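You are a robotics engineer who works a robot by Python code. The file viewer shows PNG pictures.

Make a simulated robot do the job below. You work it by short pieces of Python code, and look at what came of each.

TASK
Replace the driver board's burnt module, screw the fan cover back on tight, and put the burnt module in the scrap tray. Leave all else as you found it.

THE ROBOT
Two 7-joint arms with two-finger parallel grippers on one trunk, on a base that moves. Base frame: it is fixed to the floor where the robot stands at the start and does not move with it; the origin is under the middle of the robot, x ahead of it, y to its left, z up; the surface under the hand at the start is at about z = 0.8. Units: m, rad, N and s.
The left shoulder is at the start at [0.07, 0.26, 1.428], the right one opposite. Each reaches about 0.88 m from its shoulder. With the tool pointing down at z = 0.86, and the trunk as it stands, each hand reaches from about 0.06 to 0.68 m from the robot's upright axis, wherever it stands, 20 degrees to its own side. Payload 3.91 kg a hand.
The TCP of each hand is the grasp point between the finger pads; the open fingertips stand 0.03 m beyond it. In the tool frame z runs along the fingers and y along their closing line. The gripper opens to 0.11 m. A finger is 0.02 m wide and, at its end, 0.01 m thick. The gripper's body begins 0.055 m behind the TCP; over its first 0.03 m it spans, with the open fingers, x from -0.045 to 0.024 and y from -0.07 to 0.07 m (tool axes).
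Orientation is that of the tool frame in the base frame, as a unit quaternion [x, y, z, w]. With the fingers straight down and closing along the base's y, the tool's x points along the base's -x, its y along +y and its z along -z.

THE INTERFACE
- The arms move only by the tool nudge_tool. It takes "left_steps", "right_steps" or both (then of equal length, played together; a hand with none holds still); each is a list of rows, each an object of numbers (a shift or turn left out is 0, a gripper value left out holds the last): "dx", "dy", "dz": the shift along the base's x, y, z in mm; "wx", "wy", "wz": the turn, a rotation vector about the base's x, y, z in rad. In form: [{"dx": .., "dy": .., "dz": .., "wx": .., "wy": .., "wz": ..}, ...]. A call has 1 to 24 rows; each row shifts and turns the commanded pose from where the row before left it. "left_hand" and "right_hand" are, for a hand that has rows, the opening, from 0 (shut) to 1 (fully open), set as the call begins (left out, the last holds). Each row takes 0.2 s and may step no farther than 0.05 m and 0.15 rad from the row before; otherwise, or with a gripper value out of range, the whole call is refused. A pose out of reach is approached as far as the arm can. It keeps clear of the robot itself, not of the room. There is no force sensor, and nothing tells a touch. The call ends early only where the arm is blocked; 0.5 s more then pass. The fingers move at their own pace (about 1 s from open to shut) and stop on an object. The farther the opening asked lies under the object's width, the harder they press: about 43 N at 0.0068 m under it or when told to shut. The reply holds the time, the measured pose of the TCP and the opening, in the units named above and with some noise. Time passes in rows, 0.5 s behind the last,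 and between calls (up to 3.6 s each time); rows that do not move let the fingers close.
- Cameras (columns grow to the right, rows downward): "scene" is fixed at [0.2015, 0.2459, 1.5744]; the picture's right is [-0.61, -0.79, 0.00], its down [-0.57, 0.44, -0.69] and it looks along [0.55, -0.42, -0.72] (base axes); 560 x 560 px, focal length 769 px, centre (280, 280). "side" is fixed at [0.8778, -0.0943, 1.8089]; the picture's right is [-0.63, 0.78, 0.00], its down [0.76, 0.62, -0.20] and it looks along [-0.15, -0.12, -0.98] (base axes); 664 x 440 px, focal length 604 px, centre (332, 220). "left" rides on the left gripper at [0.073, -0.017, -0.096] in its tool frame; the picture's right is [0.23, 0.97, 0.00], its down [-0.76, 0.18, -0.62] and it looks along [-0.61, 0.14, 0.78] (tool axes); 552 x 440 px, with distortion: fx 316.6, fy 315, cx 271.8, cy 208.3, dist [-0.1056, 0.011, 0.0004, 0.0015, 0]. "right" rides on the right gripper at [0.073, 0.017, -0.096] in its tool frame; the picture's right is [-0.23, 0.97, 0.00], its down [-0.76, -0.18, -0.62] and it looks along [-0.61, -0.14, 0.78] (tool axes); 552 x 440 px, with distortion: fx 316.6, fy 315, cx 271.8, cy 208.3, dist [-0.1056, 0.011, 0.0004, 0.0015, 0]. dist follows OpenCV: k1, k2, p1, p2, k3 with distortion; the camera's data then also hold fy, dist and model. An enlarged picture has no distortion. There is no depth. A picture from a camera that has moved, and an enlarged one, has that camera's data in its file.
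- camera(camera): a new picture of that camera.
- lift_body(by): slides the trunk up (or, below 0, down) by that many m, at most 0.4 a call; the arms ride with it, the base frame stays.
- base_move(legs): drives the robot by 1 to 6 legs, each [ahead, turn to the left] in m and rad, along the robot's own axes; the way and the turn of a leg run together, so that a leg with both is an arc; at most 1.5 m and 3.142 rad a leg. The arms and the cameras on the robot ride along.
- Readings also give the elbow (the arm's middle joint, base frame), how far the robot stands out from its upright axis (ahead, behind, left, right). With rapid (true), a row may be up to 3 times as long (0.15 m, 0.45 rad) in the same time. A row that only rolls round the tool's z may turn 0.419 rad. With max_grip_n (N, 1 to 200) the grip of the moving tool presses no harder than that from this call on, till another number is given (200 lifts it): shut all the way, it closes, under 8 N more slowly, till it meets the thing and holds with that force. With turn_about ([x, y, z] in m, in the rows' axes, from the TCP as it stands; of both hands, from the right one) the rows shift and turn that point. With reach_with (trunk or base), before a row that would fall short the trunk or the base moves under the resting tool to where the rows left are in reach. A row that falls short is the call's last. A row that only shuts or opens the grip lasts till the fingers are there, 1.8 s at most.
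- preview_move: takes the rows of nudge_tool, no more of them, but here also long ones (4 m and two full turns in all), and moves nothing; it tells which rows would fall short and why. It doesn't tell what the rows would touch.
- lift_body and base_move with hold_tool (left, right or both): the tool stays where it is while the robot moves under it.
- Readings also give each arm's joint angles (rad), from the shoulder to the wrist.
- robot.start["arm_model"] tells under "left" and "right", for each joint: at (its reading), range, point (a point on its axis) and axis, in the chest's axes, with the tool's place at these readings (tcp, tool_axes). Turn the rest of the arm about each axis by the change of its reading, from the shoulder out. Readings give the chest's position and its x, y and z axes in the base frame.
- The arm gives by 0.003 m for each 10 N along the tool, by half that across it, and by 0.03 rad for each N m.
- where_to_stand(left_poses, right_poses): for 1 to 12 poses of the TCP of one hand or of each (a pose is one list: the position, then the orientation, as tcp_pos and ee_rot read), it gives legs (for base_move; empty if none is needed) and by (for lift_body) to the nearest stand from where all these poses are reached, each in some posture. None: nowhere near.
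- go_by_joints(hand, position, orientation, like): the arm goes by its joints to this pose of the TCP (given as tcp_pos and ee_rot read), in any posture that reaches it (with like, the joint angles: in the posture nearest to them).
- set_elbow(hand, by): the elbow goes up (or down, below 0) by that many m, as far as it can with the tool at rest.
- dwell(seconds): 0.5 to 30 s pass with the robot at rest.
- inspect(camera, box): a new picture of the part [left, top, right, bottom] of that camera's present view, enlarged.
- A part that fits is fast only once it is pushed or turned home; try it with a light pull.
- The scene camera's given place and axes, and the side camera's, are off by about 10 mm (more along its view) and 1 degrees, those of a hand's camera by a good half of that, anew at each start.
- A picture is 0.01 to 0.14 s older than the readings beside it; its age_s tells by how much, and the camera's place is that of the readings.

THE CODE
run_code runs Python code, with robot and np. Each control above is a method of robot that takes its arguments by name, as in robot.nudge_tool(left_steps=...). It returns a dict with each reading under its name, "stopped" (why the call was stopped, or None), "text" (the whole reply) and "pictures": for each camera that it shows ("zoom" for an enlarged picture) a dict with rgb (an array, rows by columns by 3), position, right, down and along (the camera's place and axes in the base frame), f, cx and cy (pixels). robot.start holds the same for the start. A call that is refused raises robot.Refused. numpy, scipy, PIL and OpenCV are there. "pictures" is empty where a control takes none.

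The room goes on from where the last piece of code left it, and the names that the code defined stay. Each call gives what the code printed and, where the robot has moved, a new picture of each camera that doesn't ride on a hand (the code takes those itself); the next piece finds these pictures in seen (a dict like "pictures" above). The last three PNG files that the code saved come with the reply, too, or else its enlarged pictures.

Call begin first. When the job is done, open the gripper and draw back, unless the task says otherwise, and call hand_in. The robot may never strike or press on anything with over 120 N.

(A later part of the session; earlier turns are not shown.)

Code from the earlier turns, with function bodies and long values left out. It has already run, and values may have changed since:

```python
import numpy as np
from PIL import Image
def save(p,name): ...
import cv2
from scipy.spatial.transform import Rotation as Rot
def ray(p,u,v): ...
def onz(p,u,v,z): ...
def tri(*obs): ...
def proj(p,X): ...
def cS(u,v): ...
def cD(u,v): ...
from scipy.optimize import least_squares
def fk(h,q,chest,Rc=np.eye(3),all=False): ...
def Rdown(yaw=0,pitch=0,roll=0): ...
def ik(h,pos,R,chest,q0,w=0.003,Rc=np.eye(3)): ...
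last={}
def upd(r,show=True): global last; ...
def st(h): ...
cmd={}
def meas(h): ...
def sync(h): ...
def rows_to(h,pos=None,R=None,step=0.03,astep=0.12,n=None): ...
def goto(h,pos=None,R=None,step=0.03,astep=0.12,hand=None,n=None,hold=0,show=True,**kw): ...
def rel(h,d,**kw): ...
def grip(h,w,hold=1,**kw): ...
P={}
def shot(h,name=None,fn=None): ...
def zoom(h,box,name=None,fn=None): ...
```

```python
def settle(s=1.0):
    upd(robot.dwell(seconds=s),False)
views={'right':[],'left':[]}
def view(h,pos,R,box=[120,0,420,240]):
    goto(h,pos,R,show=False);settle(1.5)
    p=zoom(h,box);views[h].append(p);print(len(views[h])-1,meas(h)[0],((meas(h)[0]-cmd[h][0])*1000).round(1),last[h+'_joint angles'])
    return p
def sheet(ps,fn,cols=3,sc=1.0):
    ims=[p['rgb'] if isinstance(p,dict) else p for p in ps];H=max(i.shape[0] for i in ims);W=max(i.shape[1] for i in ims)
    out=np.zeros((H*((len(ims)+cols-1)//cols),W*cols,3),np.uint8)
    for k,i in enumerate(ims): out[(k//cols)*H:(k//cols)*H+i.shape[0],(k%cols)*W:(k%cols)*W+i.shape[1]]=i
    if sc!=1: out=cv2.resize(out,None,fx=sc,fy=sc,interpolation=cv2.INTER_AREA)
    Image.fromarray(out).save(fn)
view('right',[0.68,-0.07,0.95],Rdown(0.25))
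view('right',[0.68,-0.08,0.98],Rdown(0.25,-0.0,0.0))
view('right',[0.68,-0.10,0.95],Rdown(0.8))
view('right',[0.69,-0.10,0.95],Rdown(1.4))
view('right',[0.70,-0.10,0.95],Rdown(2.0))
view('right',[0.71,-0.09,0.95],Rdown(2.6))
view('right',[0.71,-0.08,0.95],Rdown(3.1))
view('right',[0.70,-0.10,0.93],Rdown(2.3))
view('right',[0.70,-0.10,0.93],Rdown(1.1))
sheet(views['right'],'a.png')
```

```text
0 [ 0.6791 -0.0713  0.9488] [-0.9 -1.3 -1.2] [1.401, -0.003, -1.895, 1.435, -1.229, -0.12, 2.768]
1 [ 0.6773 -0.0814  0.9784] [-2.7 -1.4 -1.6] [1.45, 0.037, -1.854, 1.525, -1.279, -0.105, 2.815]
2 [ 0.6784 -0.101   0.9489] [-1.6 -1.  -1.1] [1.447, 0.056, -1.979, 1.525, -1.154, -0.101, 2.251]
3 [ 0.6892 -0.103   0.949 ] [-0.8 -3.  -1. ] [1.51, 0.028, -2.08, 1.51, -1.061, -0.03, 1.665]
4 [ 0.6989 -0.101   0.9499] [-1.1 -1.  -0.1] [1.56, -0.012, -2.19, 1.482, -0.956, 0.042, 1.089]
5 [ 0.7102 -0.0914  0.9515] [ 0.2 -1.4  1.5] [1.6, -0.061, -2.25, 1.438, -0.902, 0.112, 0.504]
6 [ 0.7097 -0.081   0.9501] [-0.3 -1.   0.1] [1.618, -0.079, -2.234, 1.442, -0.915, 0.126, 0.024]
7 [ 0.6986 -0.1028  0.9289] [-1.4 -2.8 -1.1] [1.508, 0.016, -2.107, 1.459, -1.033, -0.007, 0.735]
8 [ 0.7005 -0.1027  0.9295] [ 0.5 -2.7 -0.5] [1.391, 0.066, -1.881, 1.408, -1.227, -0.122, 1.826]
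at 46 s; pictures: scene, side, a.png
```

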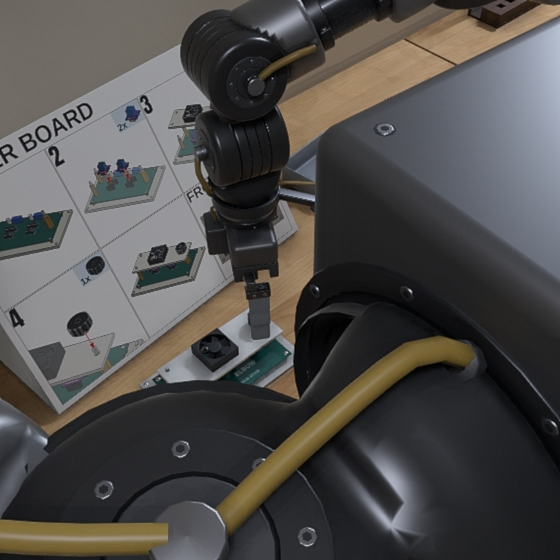

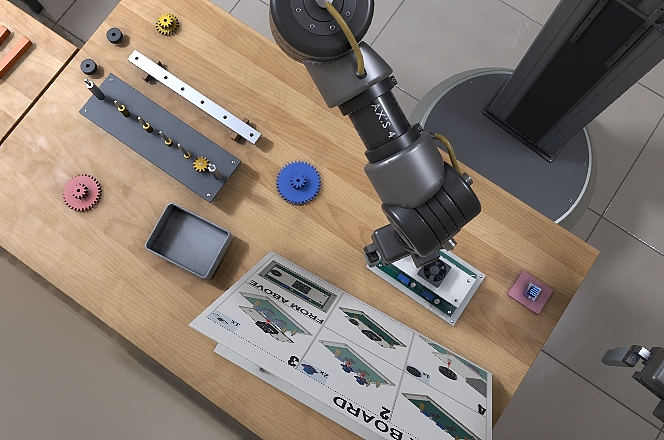

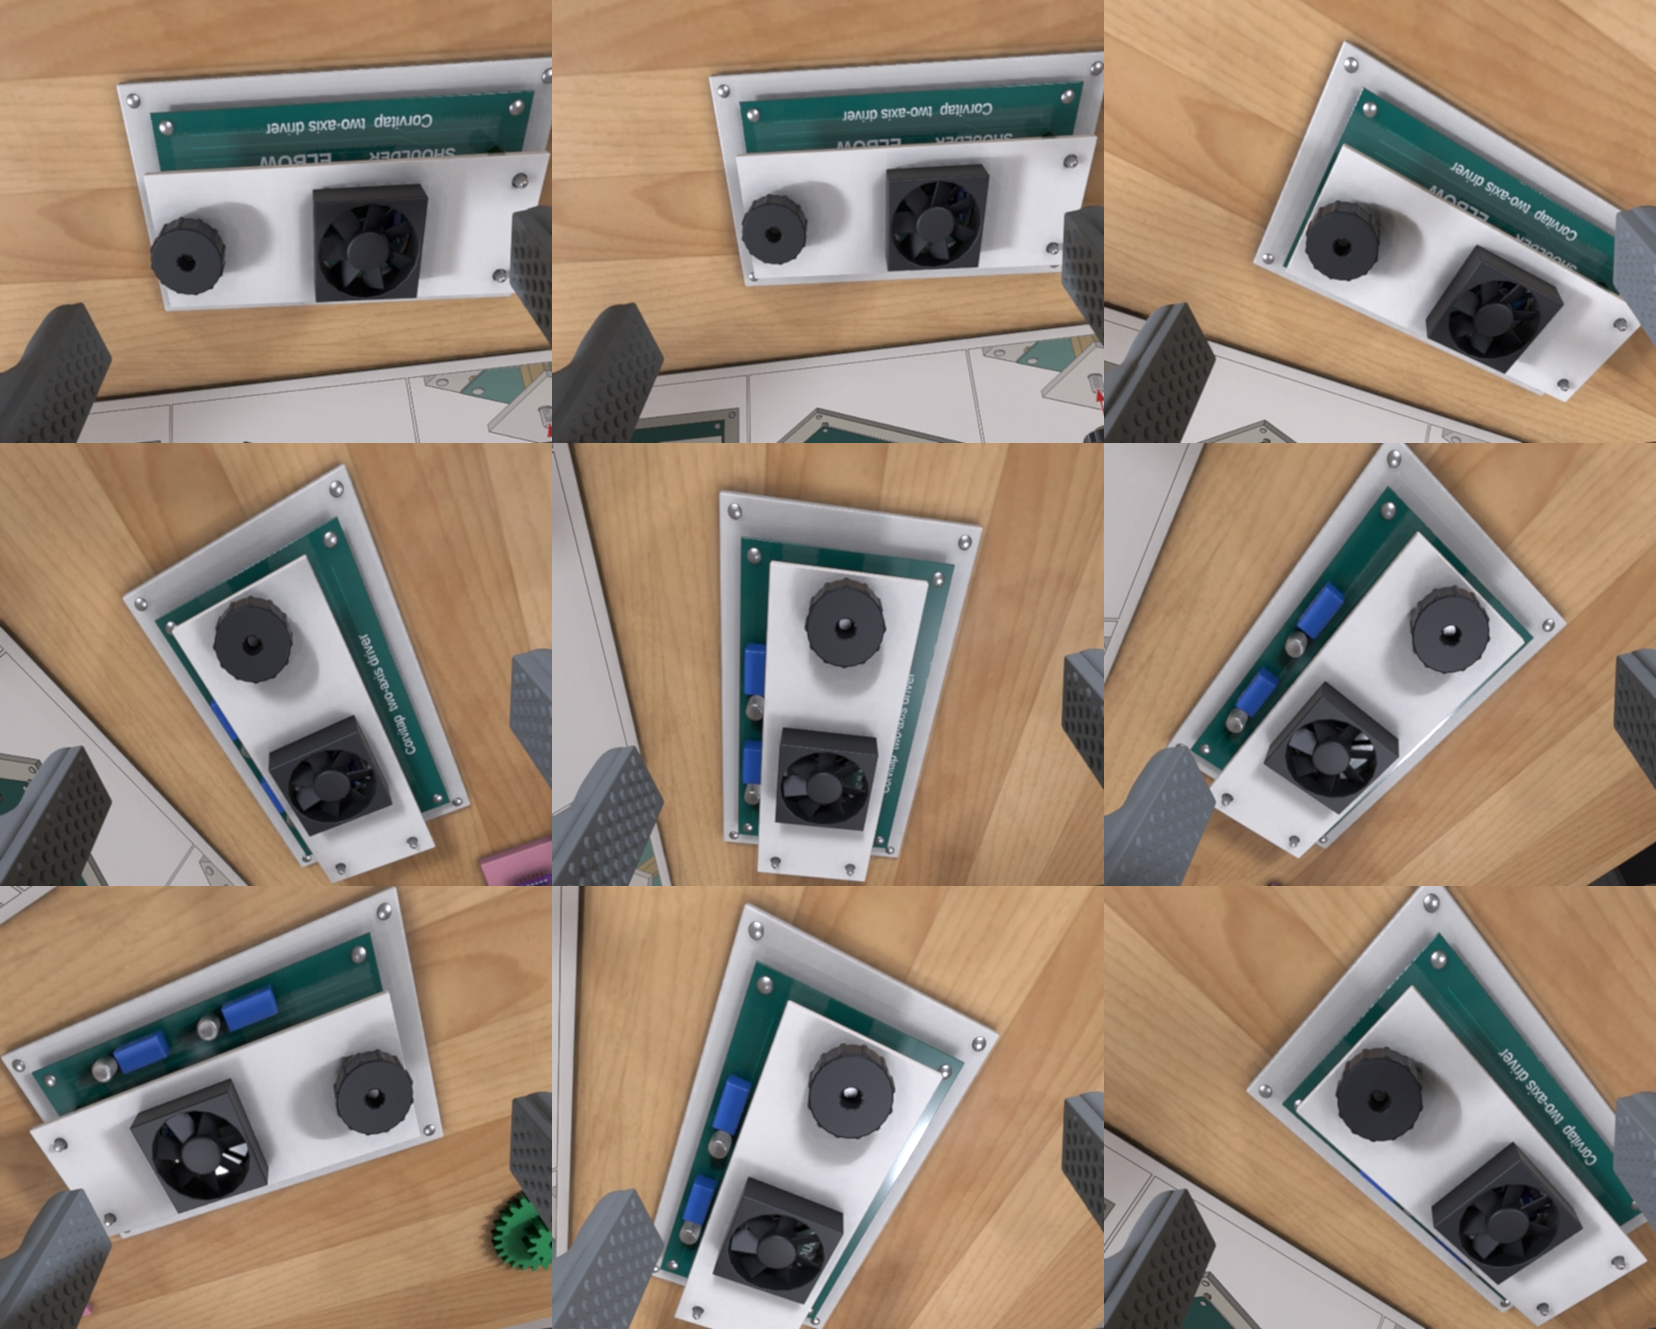

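```python
obsR={
'sNR':{0:(133,100),1:(724,91),2:(1351,64),3:(336,488),4:(965,542),5:(1548,625),6:(430,1130),7:(978,1044),8:(1431,902)},
'sFR':{1:(754,276),2:(1268,258),3:(141,604),4:(735,511),5:(1394,458),6:(384,911),7:(755,931),8:(1265,1091)},
'pNR':{0:(166,127),1:(753,115),2:(1370,108),3:(330,539),4:(938,578),7:(945,1071),8:(1438,959)},
'pFR':{4:(754,555),5:(1388,510),6:(359,954),7:(765,984)},
'nut':{0:(186,263),1:(773,234),2:(1342,247),3:(252,644),4:(845,628),5:(1451,634),6:(374,1098),7:(851,1096),8:(1379,1103)},
'hub':{0:(367,251),1:(935,224),2:(1494,318),3:(332,786),4:(824,788),5:(1330,756),6:(201,1156),7:(776,1251),8:(1509,1224)},
'sNL':{0:(547,76),1:(1096,68),3:(458,801),4:(890,850),5:(1323,840),7:(815,1321)},
'sFL':{3:(307,858),4:(734,835),6:(19,1065),8:(1505,1302)},
'cNR':{0:(145,175),1:(737,156),2:(1343,147),3:(306,556),4:(928,582),5:(1524,642),7:(941,1075),8:(1413,988)},
'cFR':{3:(173,628),4:(771,563),5:(1418,534),6:(388,994),7:(789,1002),8:(1297,1109)},
'cNL':{0:(549,154),1:(1097,137),3:(434,847),4:(864,881),5:(1298,858),8:(1646,1260)},
'cFL':{2:(1566,402),4:(758,872),6:(31,1131),7:(676,1317)}}
print(views['right'][0]['rgb'].shape)
TH,TW=views['right'][0]['rgb'].shape[:2]
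def untile(o): return {k:{i:(u-(i%3)*TW,v-(i//3)*TH) for i,(u,v) in d.items()} for k,d in o.items()}
obsR=untile(obsR)
def camR(p): 
    M=np.array([p['right'],p['down'],p['along']]).T;U,_,V=np.linalg.svd(M);return U@V
CAL={'left':np.zeros(6),'right':np.zeros(6)}
def corr(p,c):
    Rc=camR(p);R2=Rc@Rot.from_rotvec(c[3:]).as_matrix();q=dict(p)
    q['position']=p['position']+Rc@c[:3];q['right'],q['down'],q['along']=R2.T
    return q
def bundle(vs,obs,c0=np.zeros(6),fixed={},perview=0):
    names=[k for k in obs if k not in fixed]
    X0=[tri(*[(corr(vs[i],c0),*uv) for i,uv in obs[k].items()])[0] for k in names]
    nv=len(vs)
    def f(x):
        c=x[:6];X={**dict(zip(names,x[6:6+3*len(names)].reshape(-1,3))),**fixed}
        cs=[corr(v,c) for v in vs];e=[]
        if perview:
            dv=x[6+3*len(names):].reshape(-1,6);cs=[corr(v,d) for v,d in zip(cs,dv)];e+=list((dv/np.array([.0003]*3+[.001]*3)/perview).ravel())
        for k,d in obs.items():
            for i,uv in d.items(): e+=list(proj(cs[i],X[k])-uv)
        return np.r_[e,c[:3]/0.01,c[3:]/0.02]
    x0=np.r_[c0,np.ravel(X0),np.zeros(6*nv if perview else 0)]
    s=least_squares(f,x0,x_scale=0.001,loss='soft_l1')
    cov=np.linalg.inv(s.jac.T@s.jac)
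    print('rms',np.sqrt(np.mean(s.fun**2)),'cal',s.x[:6],'sd',np.sqrt(np.diag(cov))[:6])
    return s.x[:6],dict(zip(names,s.x[6:6+3*len(names)].reshape(-1,3))),s
c,X,s=bundle(views['right'],obsR)
for k,v in X.items(): print(k,v)
c2,X2,s2=bundle(views['right'],obsR,perview=1)
for k,v in X2.items(): print(k,v)
CAL['right']=c2
```

```text
(443, 552, 3)
rms 1.598531704492609 cal [-0.0018  0.0146 -0.01    0.0045 -0.0056 -0.0118] sd [0.0009 0.0111 0.0141 0.0038 0.0052 0.0064]
sNR [ 0.6562 -0.1368  0.8152]
sFR [ 0.7494 -0.1288  0.816 ]
pNR [ 0.6642 -0.1223  0.8221]
pFR [ 0.7396 -0.1165  0.8275]
nut [ 0.701  -0.11    0.8713]
hub [ 0.6947 -0.0412  0.8684]
sNL [0.6418 0.0303 0.8143]
sFL [0.7349 0.0384 0.814 ]
cNR [ 0.6741 -0.1263  0.854 ]
cFR [ 0.7297 -0.1218  0.8552]
cNL [0.6614 0.0219 0.854 ]
cFL [0.7172 0.026  0.8553]
rms 0.6658713603467021 cal [-0.0024  0.0043  0.001  -0.0018 -0.0038 -0.0113] sd [0.0014 0.0066 0.0083 0.0044 0.0091 0.0115]
sNR [ 0.6564 -0.1367  0.8017]
sFR [ 0.7494 -0.1285  0.8017]
pNR [ 0.6643 -0.1227  0.8095]
pFR [ 0.7393 -0.1162  0.8105]
nut [ 0.7011 -0.1103  0.8567]
hub [ 0.6949 -0.0413  0.8539]
sNL [0.6419 0.0291 0.8022]
sFL [0.7348 0.0379 0.8009]
cNR [ 0.6742 -0.1265  0.8398]
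cFR [ 0.7299 -0.1217  0.8399]
cNL [0.6614 0.0218 0.8404]
cFL [0.717  0.026  0.8409]
at 46 s; pictures: none, as the robot has not moved
```

```python
view('right',[0.68,-0.10,0.96],Rdown(0.5))
view('right',[0.63,-0.08,0.94],Rdown(0.4,-0.45,0))
view('right',[0.68,-0.14,0.95],Rdown(0.5,0,0.45))
view('right',[0.73,-0.09,0.96],Rdown(0.5,0.3,0.1))
view('right',[0.69,-0.16,0.95],Rdown(1.5,-0.45,0))
sheet(views['right'][9:],'a.png')
```

```text
9 [ 0.6801 -0.1012  0.9593] [ 0.1 -1.2 -0.7] [1.436, 0.087, -1.873, 1.553, -1.255, -0.129, 2.541]
10 [ 0.6295 -0.0816  0.9396] [-0.5 -1.6 -0.4] [1.311, 0.106, -1.962, 1.925, -1.166, -0.824, 2.936]
11 [ 0.6785 -0.1436  0.95  ] [-1.5 -3.6  0. ] [1.337, 0.389, -1.829, 1.541, -0.948, 0.154, 2.21]
12 [ 0.7273 -0.0944  0.9621] [-2.7 -4.4  2.1] [1.459, -0.192, -2.135, 0.822, -1.293, 0.524, 2.126]
13 [ 0.6903 -0.1649  0.948 ] [ 0.3 -4.9 -2. ] [1.461, 0.475, -2.091, 1.745, -0.592, -0.063, 1.265]
at 62 s; pictures: scene, side, a.png
```

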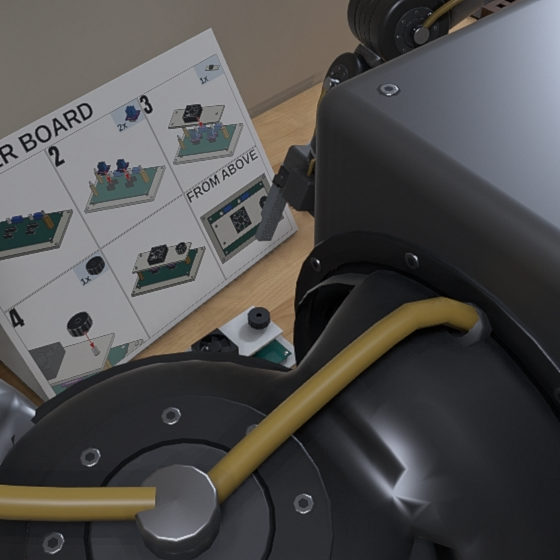

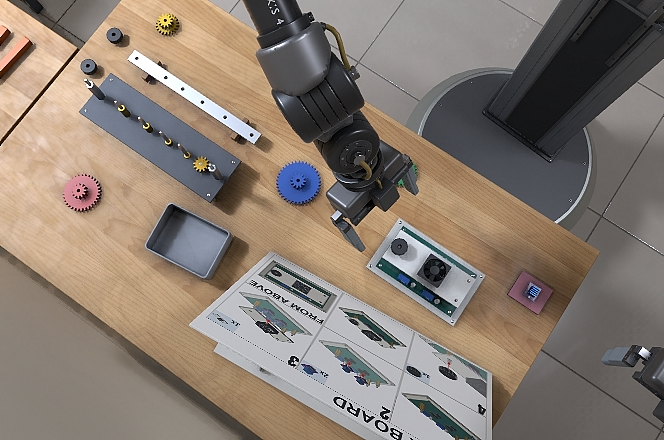

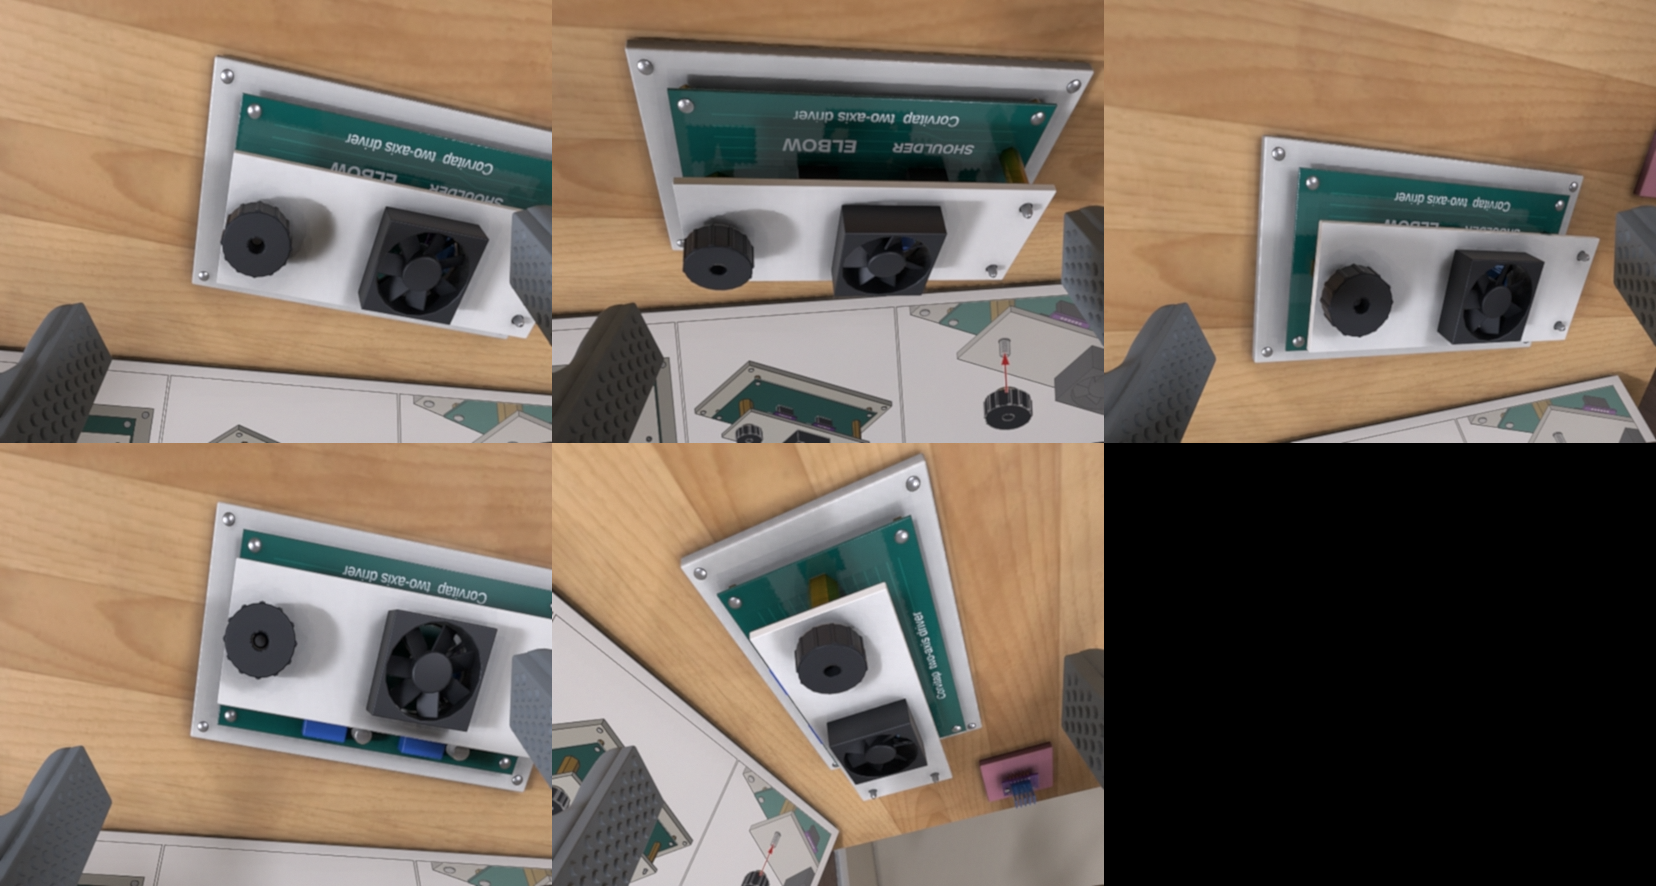

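```python
o2=untile({
'sNR':{0:(227,75),1:(645,66),2:(1278,153),3:(229,519),4:(912,483)},
'sFR':{0:(203,275),2:(1267,352),3:(203,726),4:(700,573)},
'pNR':{0:(254,110),1:(685,105),2:(1312,183),3:(254,545),4:(902,536)},
'pFR':{2:(1298,342),3:(231,716),4:(735,602)},
'nut':{0:(256,245),1:(718,270),2:(1361,305),3:(260,640),4:(832,670)},
'hub':{0:(420,272),1:(885,265),2:(1497,300),3:(432,673),4:(882,754)},
'sNL':{1:(1074,86),2:(1574,187),4:(971,726)},
'sFL':{3:(517,780)},
'cNR':{0:(233,153),1:(674,183),2:(1320,223),3:(237,558),4:(886,588)},
'cFR':{2:(1309,351),3:(218,704),4:(751,637)},
'cNL':{1:(1055,190),2:(1599,239),4:(951,778)},
'cFL':{0:(526,337),1:(1003,279),2:(1564,339),4:(864,799)}})
for k,d in o2.items():
    for i,uv in d.items(): obsR[k][i+9]=uv
c,X,s=bundle(views['right'],obsR)
c2,X2,s2=bundle(views['right'],obsR,perview=1)
for k,v in X2.items(): print(k,v,X[k])
CAL['right']=c2
print((s2.x[6+3*len(X2):].reshape(-1,6)*1000).round(1))
# camera in tool frame
p=views['right'][-1];tp,tR=p['tcp'];print(tR.T@(p['position']-tp),tR.T@(corr(p,c2)['position']-tp))
```

```text
rms 1.7779651895803952 cal [-0.0026  0.0071 -0.0013  0.002   0.0016 -0.0236] sd [0.0007 0.0007 0.0015 0.0026 0.0036 0.0042]
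rms 0.7469702972974808 cal [-0.0023  0.0055 -0.0001 -0.0017 -0.003  -0.0138] sd [0.0007 0.0011 0.0025 0.0025 0.004  0.0052]
sNR [ 0.6565 -0.1366  0.8037] [ 0.6568 -0.1373  0.8038]
sFR [ 0.7494 -0.1282  0.8039] [ 0.75   -0.1279  0.805 ]
pNR [ 0.6644 -0.1226  0.8119] [ 0.6646 -0.1229  0.8116]
pFR [ 0.7393 -0.1159  0.8122] [ 0.7399 -0.1156  0.8136]
nut [ 0.701  -0.1101  0.8588] [ 0.7013 -0.1099  0.8597]
hub [ 0.6947 -0.0412  0.8561] [ 0.6941 -0.0409  0.8569]
sNL [0.6416 0.0293 0.8037] [0.6402 0.0291 0.8035]
sFL [0.7345 0.0384 0.8026] [0.7332 0.0393 0.8027]
cNR [ 0.6743 -0.1263  0.842 ] [ 0.6746 -0.1267  0.8424]
cFR [ 0.7299 -0.1214  0.8419] [ 0.7303 -0.1213  0.8434]
cNL [0.6611 0.0218 0.842 ] [0.6598 0.0212 0.8428]
cFL [0.7167 0.0268 0.8421] [0.7155 0.0276 0.8424]
[[-1.1  0.2  0.1 -0.6 -0.6 -0.7]
 [ 0.4 -0.3 -0.3  1.1  1.2  0.1]
 [-0.   0.1 -0.1 -0.3  0.  -0.1]
 [-0.   0.2  0.3 -0.3 -0.1 -0.1]
 [ 0.1 -0.2 -0.2  0.5  0.2  0.1]
 [-0.5  0.7  0.3 -0.9 -1.   0. ]
 [-0.2 -0.1 -0.2  0.3 -0.7 -0.5]
 [ 0.7 -0.1 -0.1  0.6  0.8  0.6]
 [ 0.   0.1  0.  -0.4  0.2  0.3]
 [-0.8 -0.5 -0.1  0.9 -1.2 -0.4]
 [ 0.7  0.3  0.3 -1.1  0.7  0.4]
 [-0.   0.7  0.2 -1.5 -0.4  0.1]
 [-0.  -0.2  0.1  0.3 -0.1 -0.1]
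 [ 0.2 -0.5 -0.5  1.1  1.   0.1]]
[ 0.0716  0.0159 -0.0957] [ 0.0679  0.0127 -0.0993]
at 62 s; pictures: none, as the robot has not moved
```

```python
def fine(h,tol=0.0004,atol=0.004,it=4,axes=(1,1,1),show=True,wait=0.7):
    for k in range(it+1):
        settle(wait);p,R=meas(h);d=(cmd[h][0]-p)*np.array(axes);w=Rot.from_matrix(cmd[h][1]@R.T).as_rotvec()
        if (np.abs(d).max()<tol and np.abs(w).max()<atol) or k==it: break
        if np.abs(w).max()<atol: w=w*0
        upd(robot.nudge_tool(**{h+'_steps':[dict(zip(['dx','dy','dz','wx','wy','wz'],[float(x) for x in np.r_[d*1000,w]]))]}),False)
        if show>1: print('  corr',(d*1000).round(1),w.round(3))
    if show: print(h,'fine',k,'at',p,'err mm',((p-cmd[h][0])*1000).round(1),'rot',(-w).round(3),'w',last[h+'_width'],'q',last[h+'_joint angles'])
NUT=np.array([0.701,-0.110,0.859]);BY=0.089
goto('right',[NUT[0],NUT[1],0.94],Rdown(0.2),hand=0.05/0.11)
goto('right',[NUT[0],NUT[1],0.897],step=0.015);fine('right',show=2)
def mark(p,Xs,h,fn=None,col=(255,0,0)):
    q=corr(p,CAL[h]);im=p['rgb'].copy()
    for X_ in Xs:
        u,v=proj(q,X_);cv2.drawMarker(im,(int(round(u)),int(round(v))),col,cv2.MARKER_CROSS,9,1)
    if fn: Image.fromarray(im).save(fn)
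    return im
p=zoom('right',[170,30,370,190]);tp,tR=meas('right');w=last['right_width']/2
mark(p,[NUT]+[tp+tR@np.array([a,b,0.03]) for a in(-.01,.01) for b in(-w,w)],'right','a.png')
shot('right',fn='b.png')
```

```text
right t 65.3 at [ 0.7009 -0.1126  0.9409] err mm [-0.1 -2.6  0.9] rot err [0.    0.    0.002] w 0.0495 q [1.4, 0.087, -1.916, 1.428, -1.192, -0.119, 2.724]
right t 66.2 at [ 0.7017 -0.1141  0.8978] err mm [ 0.7 -4.1  0.8] rot err [-0.002 -0.     0.002] w 0.0495 q [1.33, 0.059, -1.97, 1.323, -1.115, -0.138, 2.658]
  corr [-0.5  4.2 -1.1] [ 0.  0. -0.]
  corr [-0.5 -2.1  0. ] [ 0.  0. -0.]
  corr [3.4 0.7 0.6] [ 0.  0. -0.]
  corr [-2.7 -0.6  1.9] [ 0.  0. -0.]
right fine 4 at [ 0.7004 -0.1103  0.8985] err mm [-0.6 -0.3  1.5] rot [-0.    -0.     0.002] w 0.0495 q [1.33, 0.056, -1.963, 1.325, -1.121, -0.14, 2.66]
at 72 s; pictures: scene, side, a.png, b.png
```

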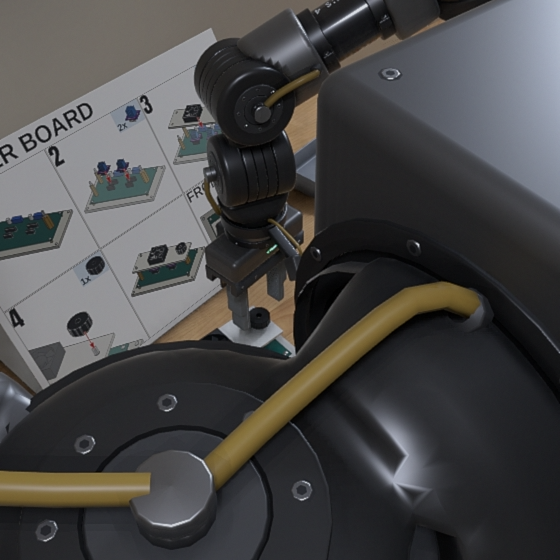

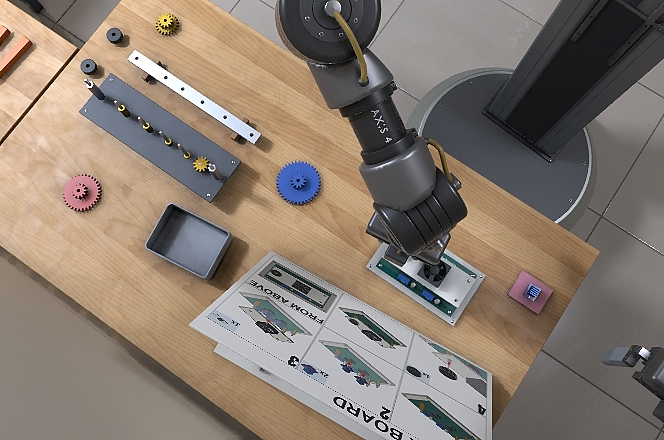

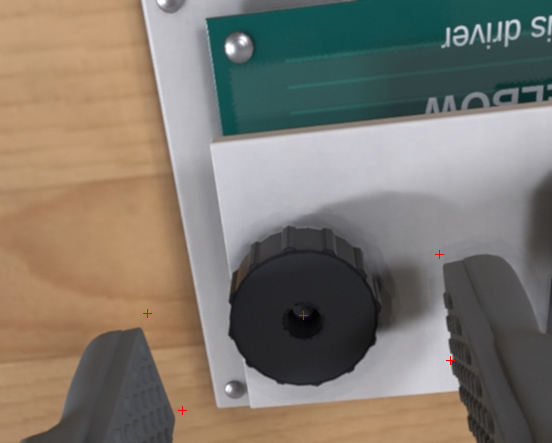

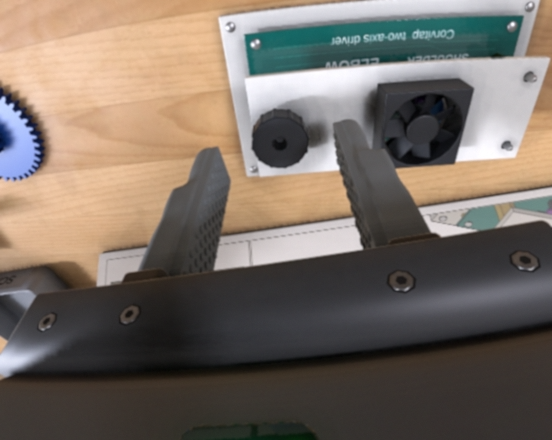

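```python
def raw(h,d,n=1,hold=0,**kw):
    d=np.r_[d,np.zeros(6-len(d))]
    row=dict(zip(['dx','dy','dz','wx','wy','wz'],[float(x)/n for x in d]))
    return upd(robot.nudge_tool(**{h+'_steps':[row]*n+[{'dx':0}]*hold},**kw),False)
def line(h): 
    return ' '.join(['%7.1f'%x for x in (meas(h)[0]-cmd[h][0])*1000])+' | chest '+str(last['chest position'])+str(last['chest axes'][0])+str(last[h+'_joint angles'])
print(line('right'))
for d in [(0,0,0),(0,0,0),(0,0,2),(0,0,2),(1,0,0),(1,0,0),(1,0,0),(-1,0,0),(-1,0,0),(-1,0,0),(0,1,0),(0,1,0),(0,1,0),(0,-1,0),(0,-1,0),(0,-1,0),(0,0,-1),(0,0,-1),(0,0,-1),(0,0,-1)]:
    raw('right',d);a=(meas('right')[0]-cmd['right'][0])*1000;settle(1.0);print(d,a.round(1),line('right'))
```

```text
-0.6    -0.3     1.5 | chest [0.1993, -0.0611, 1.3727][1.0, 0.0072, -0.0002][1.33, 0.056, -1.963, 1.325, -1.121, -0.14, 2.66]
(0, 0, 0) [-0.5 -0.2  1.4]    -0.6    -0.2     1.5 | chest [0.1994, -0.0611, 1.3727][1.0, 0.0072, -0.0002][1.33, 0.056, -1.963, 1.325, -1.121, -0.14, 2.66]
(0, 0, 0) [-0.6 -0.2  1.5]    -0.6    -0.2     1.5 | chest [0.1994, -0.061, 1.3727][1.0, 0.0072, -0.0002][1.33, 0.056, -1.963, 1.325, -1.121, -0.14, 2.66]
(0, 0, 2) [ 0.4 -0.8  4. ]     0.6    -0.8     4.0 | chest [0.1994, -0.061, 1.3727][1.0, 0.0072, -0.0002][1.333, 0.058, -1.96, 1.33, -1.126, -0.138, 2.665]
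(0, 0, 2) [0.1 0.1 4.7]     0.2     0.0     4.7 | chest [0.1994, -0.061, 1.3727][1.0, 0.0072, -0.0002][1.335, 0.058, -1.96, 1.332, -1.127, -0.138, 2.665]
(1, 0, 0) [ 0.4 -1.2  6.7]     0.4    -1.2     6.7 | chest [0.1994, -0.061, 1.3727][1.0, 0.0072, -0.0002][1.337, 0.058, -1.958, 1.33, -1.127, -0.136, 2.663]
(1, 0, 0) [2.1 0.7 6.5]     2.0     0.6     6.5 | chest [0.1994, -0.0611, 1.3727][1.0, 0.0072, -0.0002][1.337, 0.054, -1.958, 1.325, -1.127, -0.134, 2.662]
(1, 0, 0) [ 3.4 -1.1  5.2]     3.4    -1.2     5.1 | chest [0.1994, -0.061, 1.3727][1.0, 0.0072, -0.0002][1.337, 0.056, -1.958, 1.319, -1.127, -0.133, 2.656]
(-1, 0, 0) [1.3 0.4 6.2]     1.3     0.3     6.1 | chest [0.1994, -0.061, 1.3727][1.0, 0.0072, -0.0002][1.335, 0.056, -1.958, 1.325, -1.127, -0.134, 2.66]
(-1, 0, 0) [-0.1 -0.2  4.9]    -0.1     0.1     4.7 | chest [0.1994, -0.061, 1.3727][1.0, 0.0072, -0.0002][1.335, 0.058, -1.958, 1.33, -1.129, -0.138, 2.663]
(-1, 0, 0) [-2.  0.  5.]    -1.9    -0.2     5.0 | chest [0.1994, -0.061, 1.3727][1.0, 0.0072, -0.0002][1.333, 0.058, -1.957, 1.335, -1.129, -0.141, 2.667]
(0, 1, 0) [-2.   0.5  5.4]    -1.5     0.7     5.2 | chest [0.1994, -0.0611, 1.3727][1.0, 0.0072, -0.0002][1.333, 0.056, -1.957, 1.335, -1.131, -0.141, 2.669]
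(0, 1, 0) [-1.5  0.8  5.2]    -1.5     0.7     5.2 | chest [0.1994, -0.061, 1.3727][1.0, 0.0072, -0.0002][1.333, 0.056, -1.957, 1.335, -1.131, -0.141, 2.669]
(0, 1, 0) [-0.9  2.3  5.1]    -1.0     2.1     5.0 | chest [0.1994, -0.0611, 1.3727][1.0, 0.0072, -0.0002][1.333, 0.052, -1.955, 1.33, -1.131, -0.14, 2.669]
(0, -1, 0) [-1.   1.4  6. ]    -1.1     1.6     6.0 | chest [0.1994, -0.061, 1.3727][1.0, 0.0072, -0.0002][1.333, 0.056, -1.955, 1.332, -1.131, -0.141, 2.667]
(0, -1, 0) [-1.1  1.6  6. ]    -1.1     1.6     6.0 | chest [0.1994, -0.061, 1.3727][1.0, 0.0072, -0.0002][1.333, 0.056, -1.955, 1.332, -1.131, -0.141, 2.667]
(0, -1, 0) [-0.8  0.6  5.6]    -0.8     0.6     5.6 | chest [0.1994, -0.061, 1.3727][1.0, 0.0072, -0.0002][1.335, 0.056, -1.955, 1.33, -1.131, -0.138, 2.665]
(0, 0, -1) [0.9 0.9 5.1]     0.8     0.9     5.1 | chest [0.1994, -0.061, 1.3727][1.0, 0.0072, -0.0002][1.333, 0.056, -1.957, 1.326, -1.129, -0.138, 2.662]
(0, 0, -1) [-0.3  0.2  3.3]    -0.4     0.2     3.3 | chest [0.1994, -0.061, 1.3727][1.0, 0.0072, -0.0002][1.33, 0.058, -1.957, 1.326, -1.129, -0.141, 2.662]
(0, 0, -1) [-1.4  0.7  2.7]    -1.4     0.6     2.6 | chest [0.1994, -0.0611, 1.3727][1.0, 0.0072, -0.0002][1.328, 0.054, -1.957, 1.325, -1.127, -0.143, 2.662]
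(0, 0, -1) [-1.4  0.6  2.6]    -1.4     0.6     2.6 | chest [0.1994, -0.061, 1.3727][1.0, 0.0072, -0.0002][1.328, 0.054, -1.957, 1.325, -1.127, -0.143, 2.662]
at 101 s; pictures: scene, side
```

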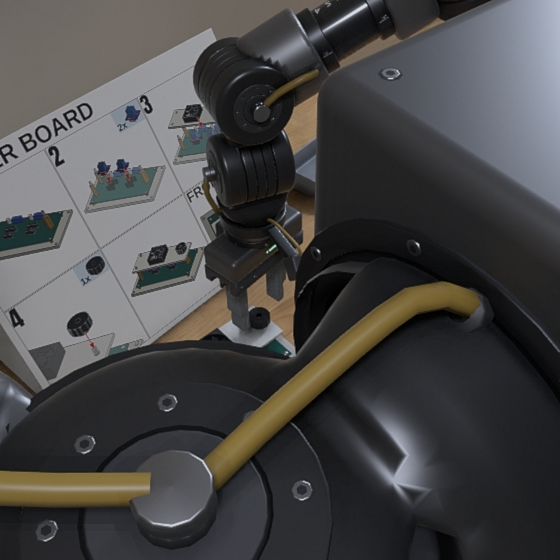

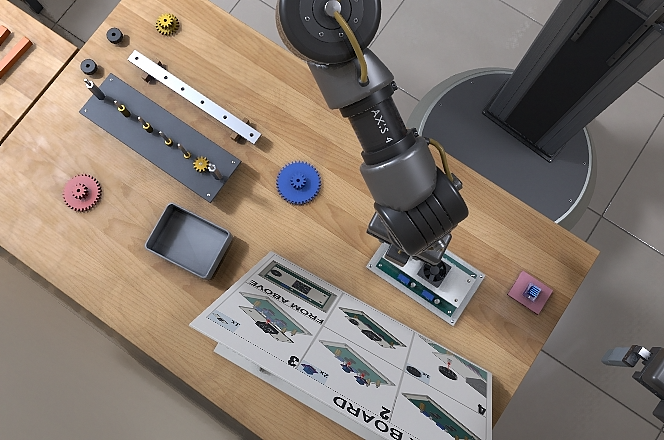

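```python
def gray(p): return cv2.cvtColor(p['rgb'],cv2.COLOR_RGB2GRAY).astype(np.float32)
def track(p0,p1,uv,r=60,s=45):
    u,v=[int(round(a)) for a in uv];a=gray(p0);b=gray(p1)
    T=a[v-r:v+r,u-r:u+r];x0=max(0,u-r-s);y0=max(0,v-r-s);W=b[y0:v+r+s,x0:u+r+s]
    m=cv2.matchTemplate(W,T,cv2.TM_CCOEFF_NORMED);_,mx,_,(x,y)=cv2.minMaxLoc(m)
    def sub(a,b,c): return 0.5*(a-c)/(a-2*b+c)
    dx=sub(*m[y,x-1:x+2]) if 0<x<m.shape[1]-1 else 0;dy=sub(*m[y-1:y+2,x]) if 0<y<m.shape[0]-1 else 0
    return np.array([x0+x+dx+r-u,y0+y+dy+r-v]),mx
box=[170,30,370,190]
p0=zoom('right',box);q0=corr(p0,CAL['right']);uv0=proj(q0,NUT);tot=np.zeros(3)
for d in [(0.5,0,0)]*4+[(-0.5,0,0)]*4+[(0,0.5,0)]*4+[(0,-0.5,0)]*4:
    raw('right',d);settle(0.5);tot+=d
    p=zoom('right',box);t,mx=track(p0,p,uv0)
    print(tot,'seen px',t.round(1),'cmd px',(proj(q0,NUT-tot/1000)-uv0).round(1),'read px',(proj(corr(p,CAL['right']),NUT)-uv0).round(1))
```

```text
[0.5 0.  0. ] seen px [-0.9  2.7] cmd px [-0.  -2.4] read px [0.2 7.8]
[1. 0. 0.] seen px [6.1 1.3] cmd px [-0.  -4.9] read px [-2.  -1.8]
[1.5 0.  0. ] seen px [ 1.2 -4.6] cmd px [-0.  -7.4] read px [-4.5 -1.1]
[2. 0. 0.] seen px [ 3.7 -8.6] cmd px [-0.  -9.8] read px [  0.3 -12.2]
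[1.5 0.  0. ] seen px [-0.5 -5.1] cmd px [-0.  -7.4] read px [-3.5 -7.8]
[1. 0. 0.] seen px [-0.4 -5.3] cmd px [-0.  -4.9] read px [-3.4 -7.9]
[0.5 0.  0. ] seen px [ 3.4 -3. ] cmd px [-0.  -2.4] read px [-2.2 -3.9]
[0. 0. 0.] seen px [3.2 6.4] cmd px [0. 0.] read px [-3.3  1.3]
[0.  0.5 0. ] seen px [ 1.8 -0.7] cmd px [-2.7  0. ] read px [-5.1 -2.5]
[0. 1. 0.] seen px [-2.5  2.9] cmd px [-5.4  0.1] read px [-3.5 -0.7]
[0.  1.5 0. ] seen px [-2.2  2.6] cmd px [-8.   0.1] read px [-3.3 -1.2]
[0. 2. 0.] seen px [-6.3  2.4] cmd px [-10.7   0.1] read px [-12.4   2.7]
[0.  1.5 0. ] seen px [-3.7  5. ] cmd px [-8.   0.1] read px [-9.3  1.5]
[0. 1. 0.] seen px [-4.1  1.6] cmd px [-5.4  0.1] read px [-9.6  7.2]
[0.  0.5 0. ] seen px [2.8 0.3] cmd px [-2.7  0. ] read px [-2.5  4.7]
[0. 0. 0.] seen px [3.4 6.4] cmd px [0. 0.] read px [ 4.7 -0.3]
at 116 s; pictures: scene, side, 172_zoom.png, 175_zoom.png, 178_zoom.png
```

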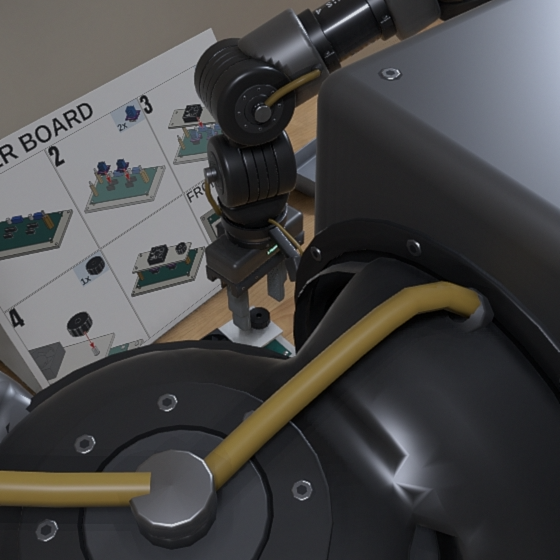

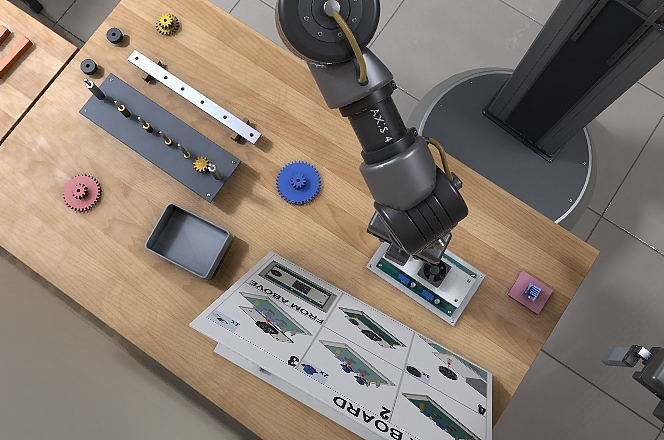

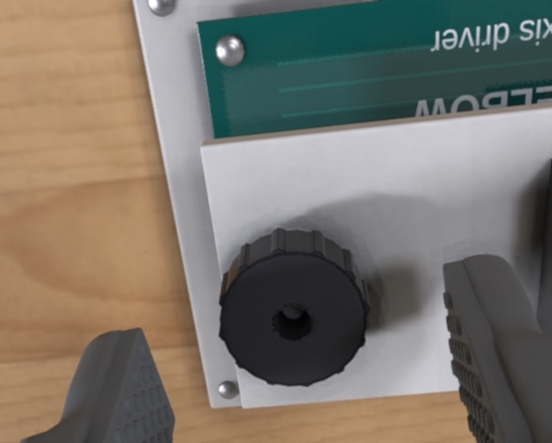

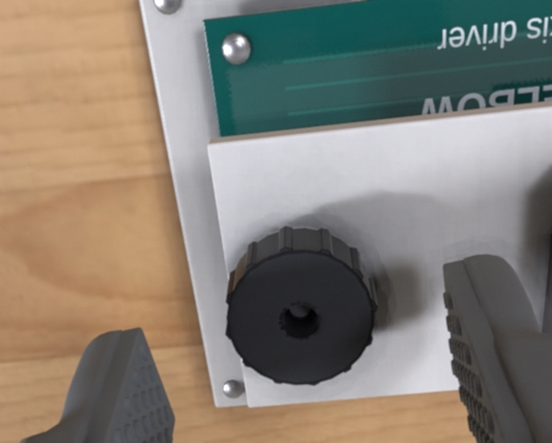

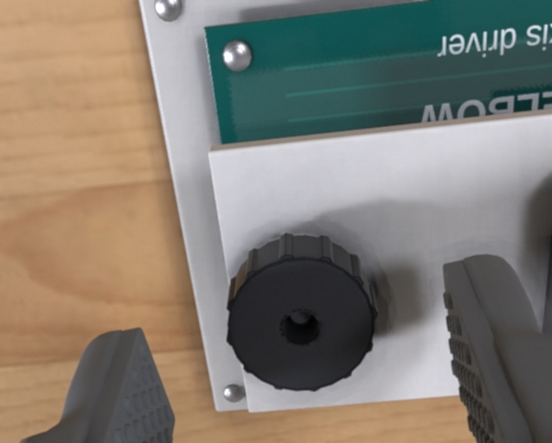

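```python
cmd['right']=(cmd['right'][0]+np.array([-0.7,-0.1,1.65])/1000,cmd['right'][1])
goto('right',[NUT[0],NUT[1],0.8755],step=0.008,hold=1)
a=zoom('right',box)
grip('right',0.0,hold=2)
b=zoom('right',box)
def roll(h,ang,dz=0,astep=0.15,**kw):
    # pure turn about the vertical, with an optional rise
    n=max(1,int(np.ceil(abs(ang)/astep)));k=0
    while k<n:
        m=min(n-k,18);k+=m
        r=goto(h,cmd[h][0]+np.array([0,0,dz*m/n]),Rot.from_euler('z',ang*m/n).as_matrix()@cmd[h][1],n=m,**kw)
    return r
roll('right',0.8,astep=0.1)
c_=zoom('right',box)
sheet([a,b,c_],'a.png')
```

```text
right t 117.0 at [ 0.7004 -0.1099  0.8764] err mm [-0.6  0.1  0.9] rot err [ 0.    -0.002  0.002] w 0.0495 q [1.299, 0.037, -1.993, 1.271, -1.08, -0.14, 2.632]
right t 118.2 at [ 0.7007 -0.1102  0.8762] err mm [-0.3 -0.2  0.7] rot err [-0.002 -0.     0.002] w 0.0257 q [1.297, 0.035, -1.993, 1.267, -1.082, -0.14, 2.632]
right t 120.3 at [ 0.7007 -0.1102  0.8763] err mm [-0.3 -0.2  0.8] rot err [ 0.001 -0.002  0.003] w 0.0257 q [1.374, -0.003, -2.166, 1.306, -0.949, -0.047, 1.93]
at 120 s; pictures: scene, side, a.png
```

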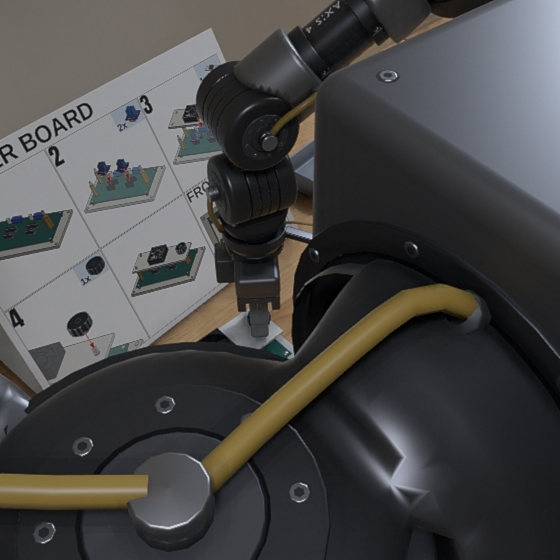

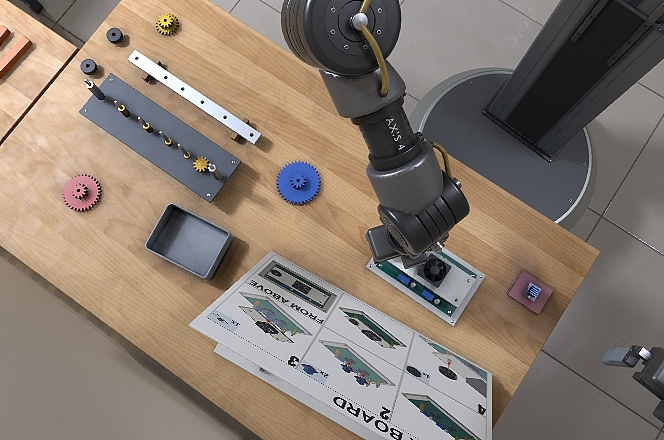

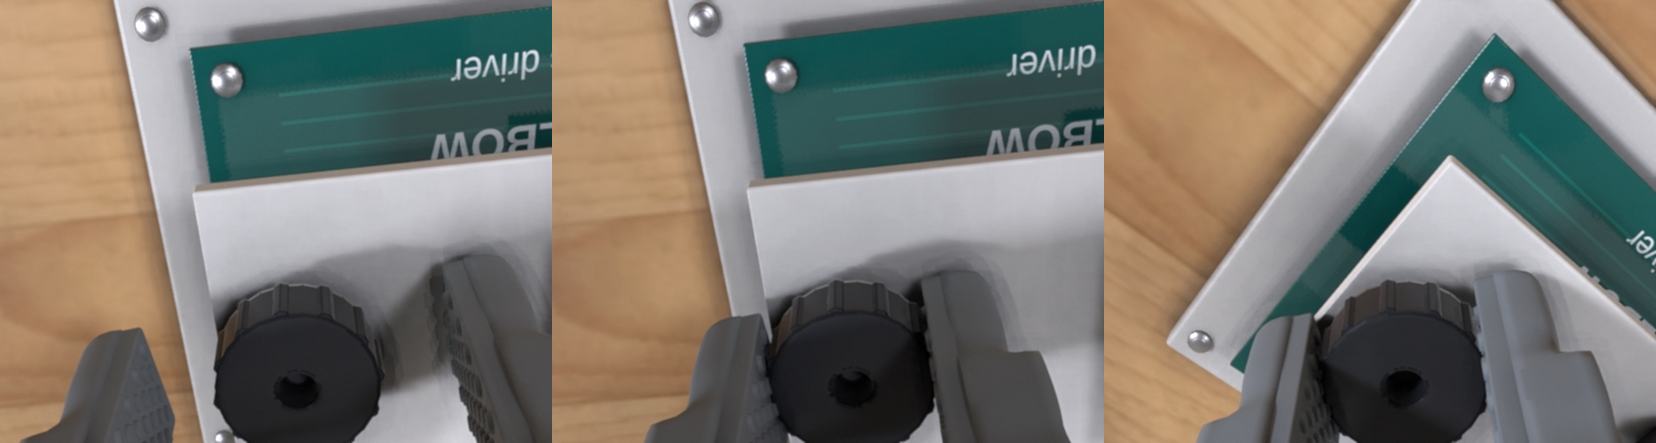

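```python
box=[170,60,370,220];ims=[zoom('right',box)]
for k in range(3):
    roll('right',1.5,dz=0.0005);ims.append(zoom('right',box))
sheet(ims,'a.png',cols=2)
print(last['text'])
```

```text
right t 122.7 at [ 0.7008 -0.1103  0.8765] err mm [-0.2 -0.3  0.5] rot err [ 0.003  0.001 -0.001] w 0.0257 q [1.372, -0.002, -2.161, 1.299, -0.949, -0.042, 0.426]
right t 125.2 at [ 0.7008 -0.1103  0.8767] err mm [-0.2 -0.3  0.2] rot err [0.    0.004 0.002] w 0.0257 q [1.393, -0.016, -2.206, 1.307, -0.918, -0.016, -1.049]
right t 127.7 at [ 0.6995 -0.1095  0.8775] err mm [-1.5  0.5  0.5] rot err [-0.003  0.003 -0.003] w 0.0257 q [1.405, -0.024, -2.227, 1.312, -0.904, -0.005, -2.529]
clock: 127.7
left_tcp_pos: [0.6665, 0.2633, 1.0216]
left_ee_rot: [-0.004, 1.0, 0.0, 0.0]
left_width: 0.11
left_joint angles: [1.609, 0.791, -1.953, 1.922, -1.229, -0.093, 2.679]
left_elbow: [0.5534, 0.4525, 1.3709]
right_tcp_pos: [0.6995, -0.1095, 0.8775]
right_ee_rot: [0.383, 0.924, -0.002, -0.001]
right_width: 0.0257
right_joint angles: [1.405, -0.024, -2.227, 1.312, -0.904, -0.005, -2.529]
right_elbow: [0.6411, -0.2874, 1.29]
right joints allow a turn about the tool's z of: [5.934, -0.698]
trunk travel left (down, up): [-0.881, 0.059]
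robot x, y, heading: [0.2005, -0.0578, 0.004]
stands out: [0.557, 0.284, 0.586, 0.327]
chest position: [0.1997, -0.0588, 1.3693]
chest axes: [[1.0, 0.0071, 0.0002], [-0.0071, 1.0, -0.0003], [-0.0002, 0.0003, 1.0]]
at 128 s; pictures: scene, side, a.png
```

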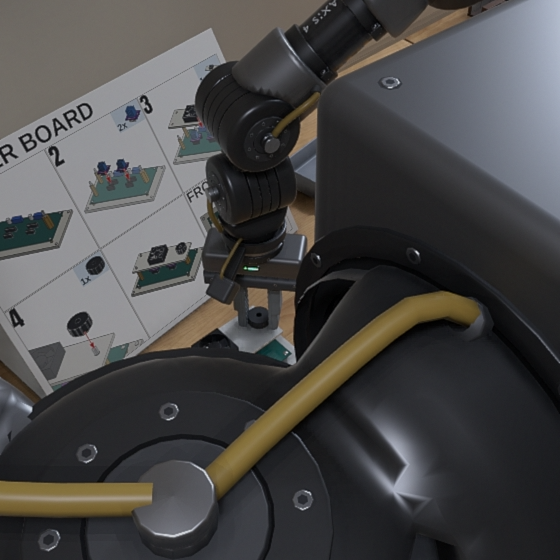

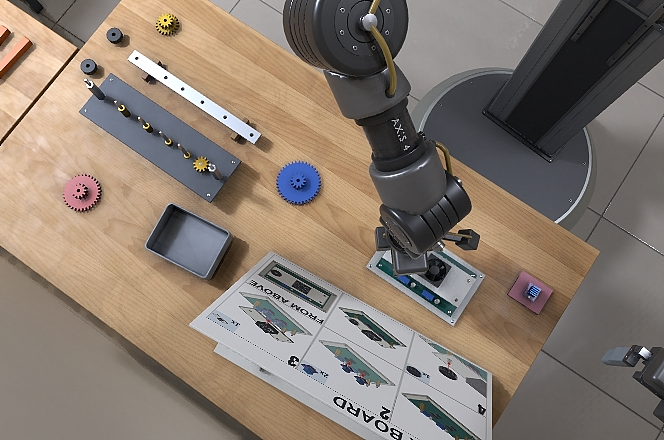

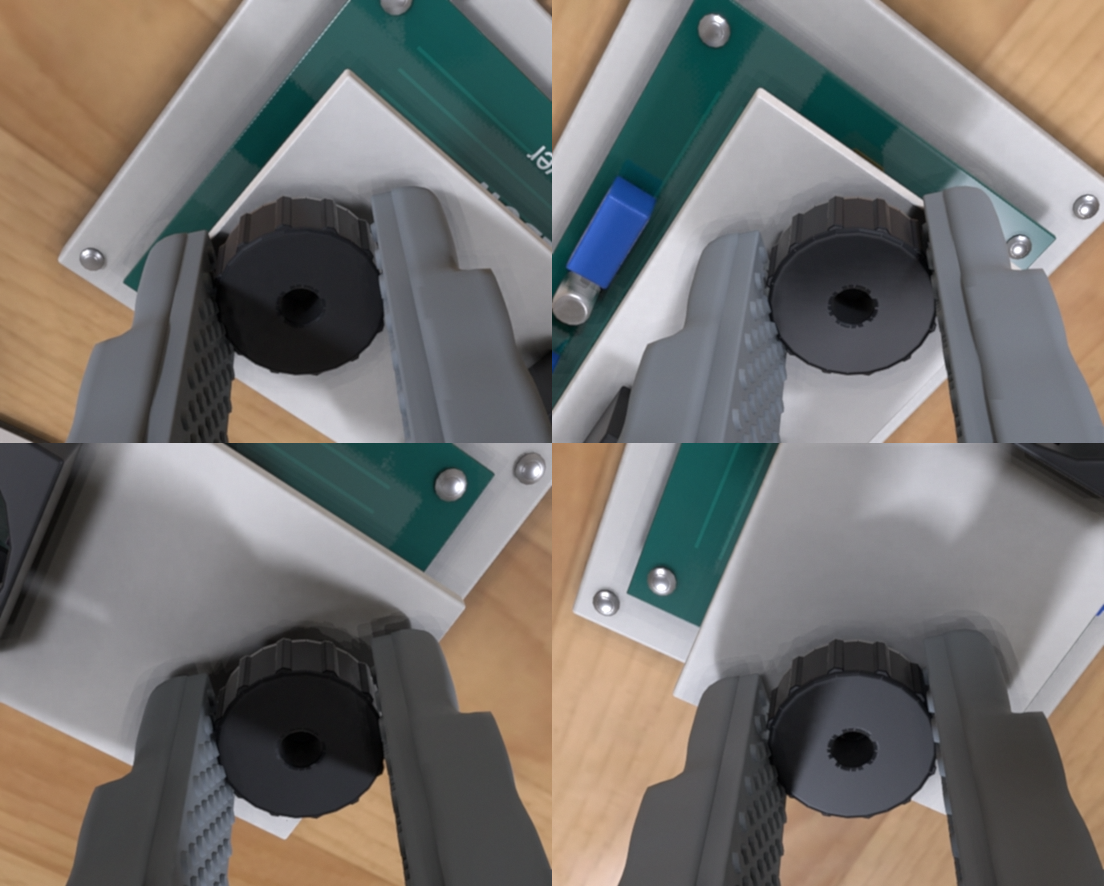

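```python
turned=5.3
a=zoom('right',box)
rel('right',[0,0,0.003],n=2,hold=1)
b=zoom('right',box)
q=corr(a,CAL['right'])
for k in('pNR','cNR'):
    uv=proj(q,X2[k]);print(k,uv,track(a,b,uv,r=22,s=25),'expected if free',proj(q,X2[k]-[0,0,0.003])-uv)
print('nut',track(a,b,(300,300),r=40,s=20))
sheet([a,b],'a.png',cols=2)
```

```text
right t 128.4 at [ 0.6995 -0.1095  0.8775] err mm [-1.5  0.5 -2.5] rot err [-0.005  0.004 -0.001] w 0.0257 q [1.407, -0.024, -2.229, 1.316, -0.902, -0.005, -2.527]
pNR [112.9142 132.2748] (array([ 0.0941, -0.7663], dtype=float32), 0.9900432229042053) expected if free [ 2.5287 -5.4214]
cNR [125.5555 241.0721] (array([ 0.1576, -0.5005], dtype=float32), 0.9936643838882446) expected if free [ 2.6377 -7.7467]
nut (array([0.0071, 0.0147], dtype=float32), 0.9989787340164185)
at 128 s; pictures: scene, side, a.png
```

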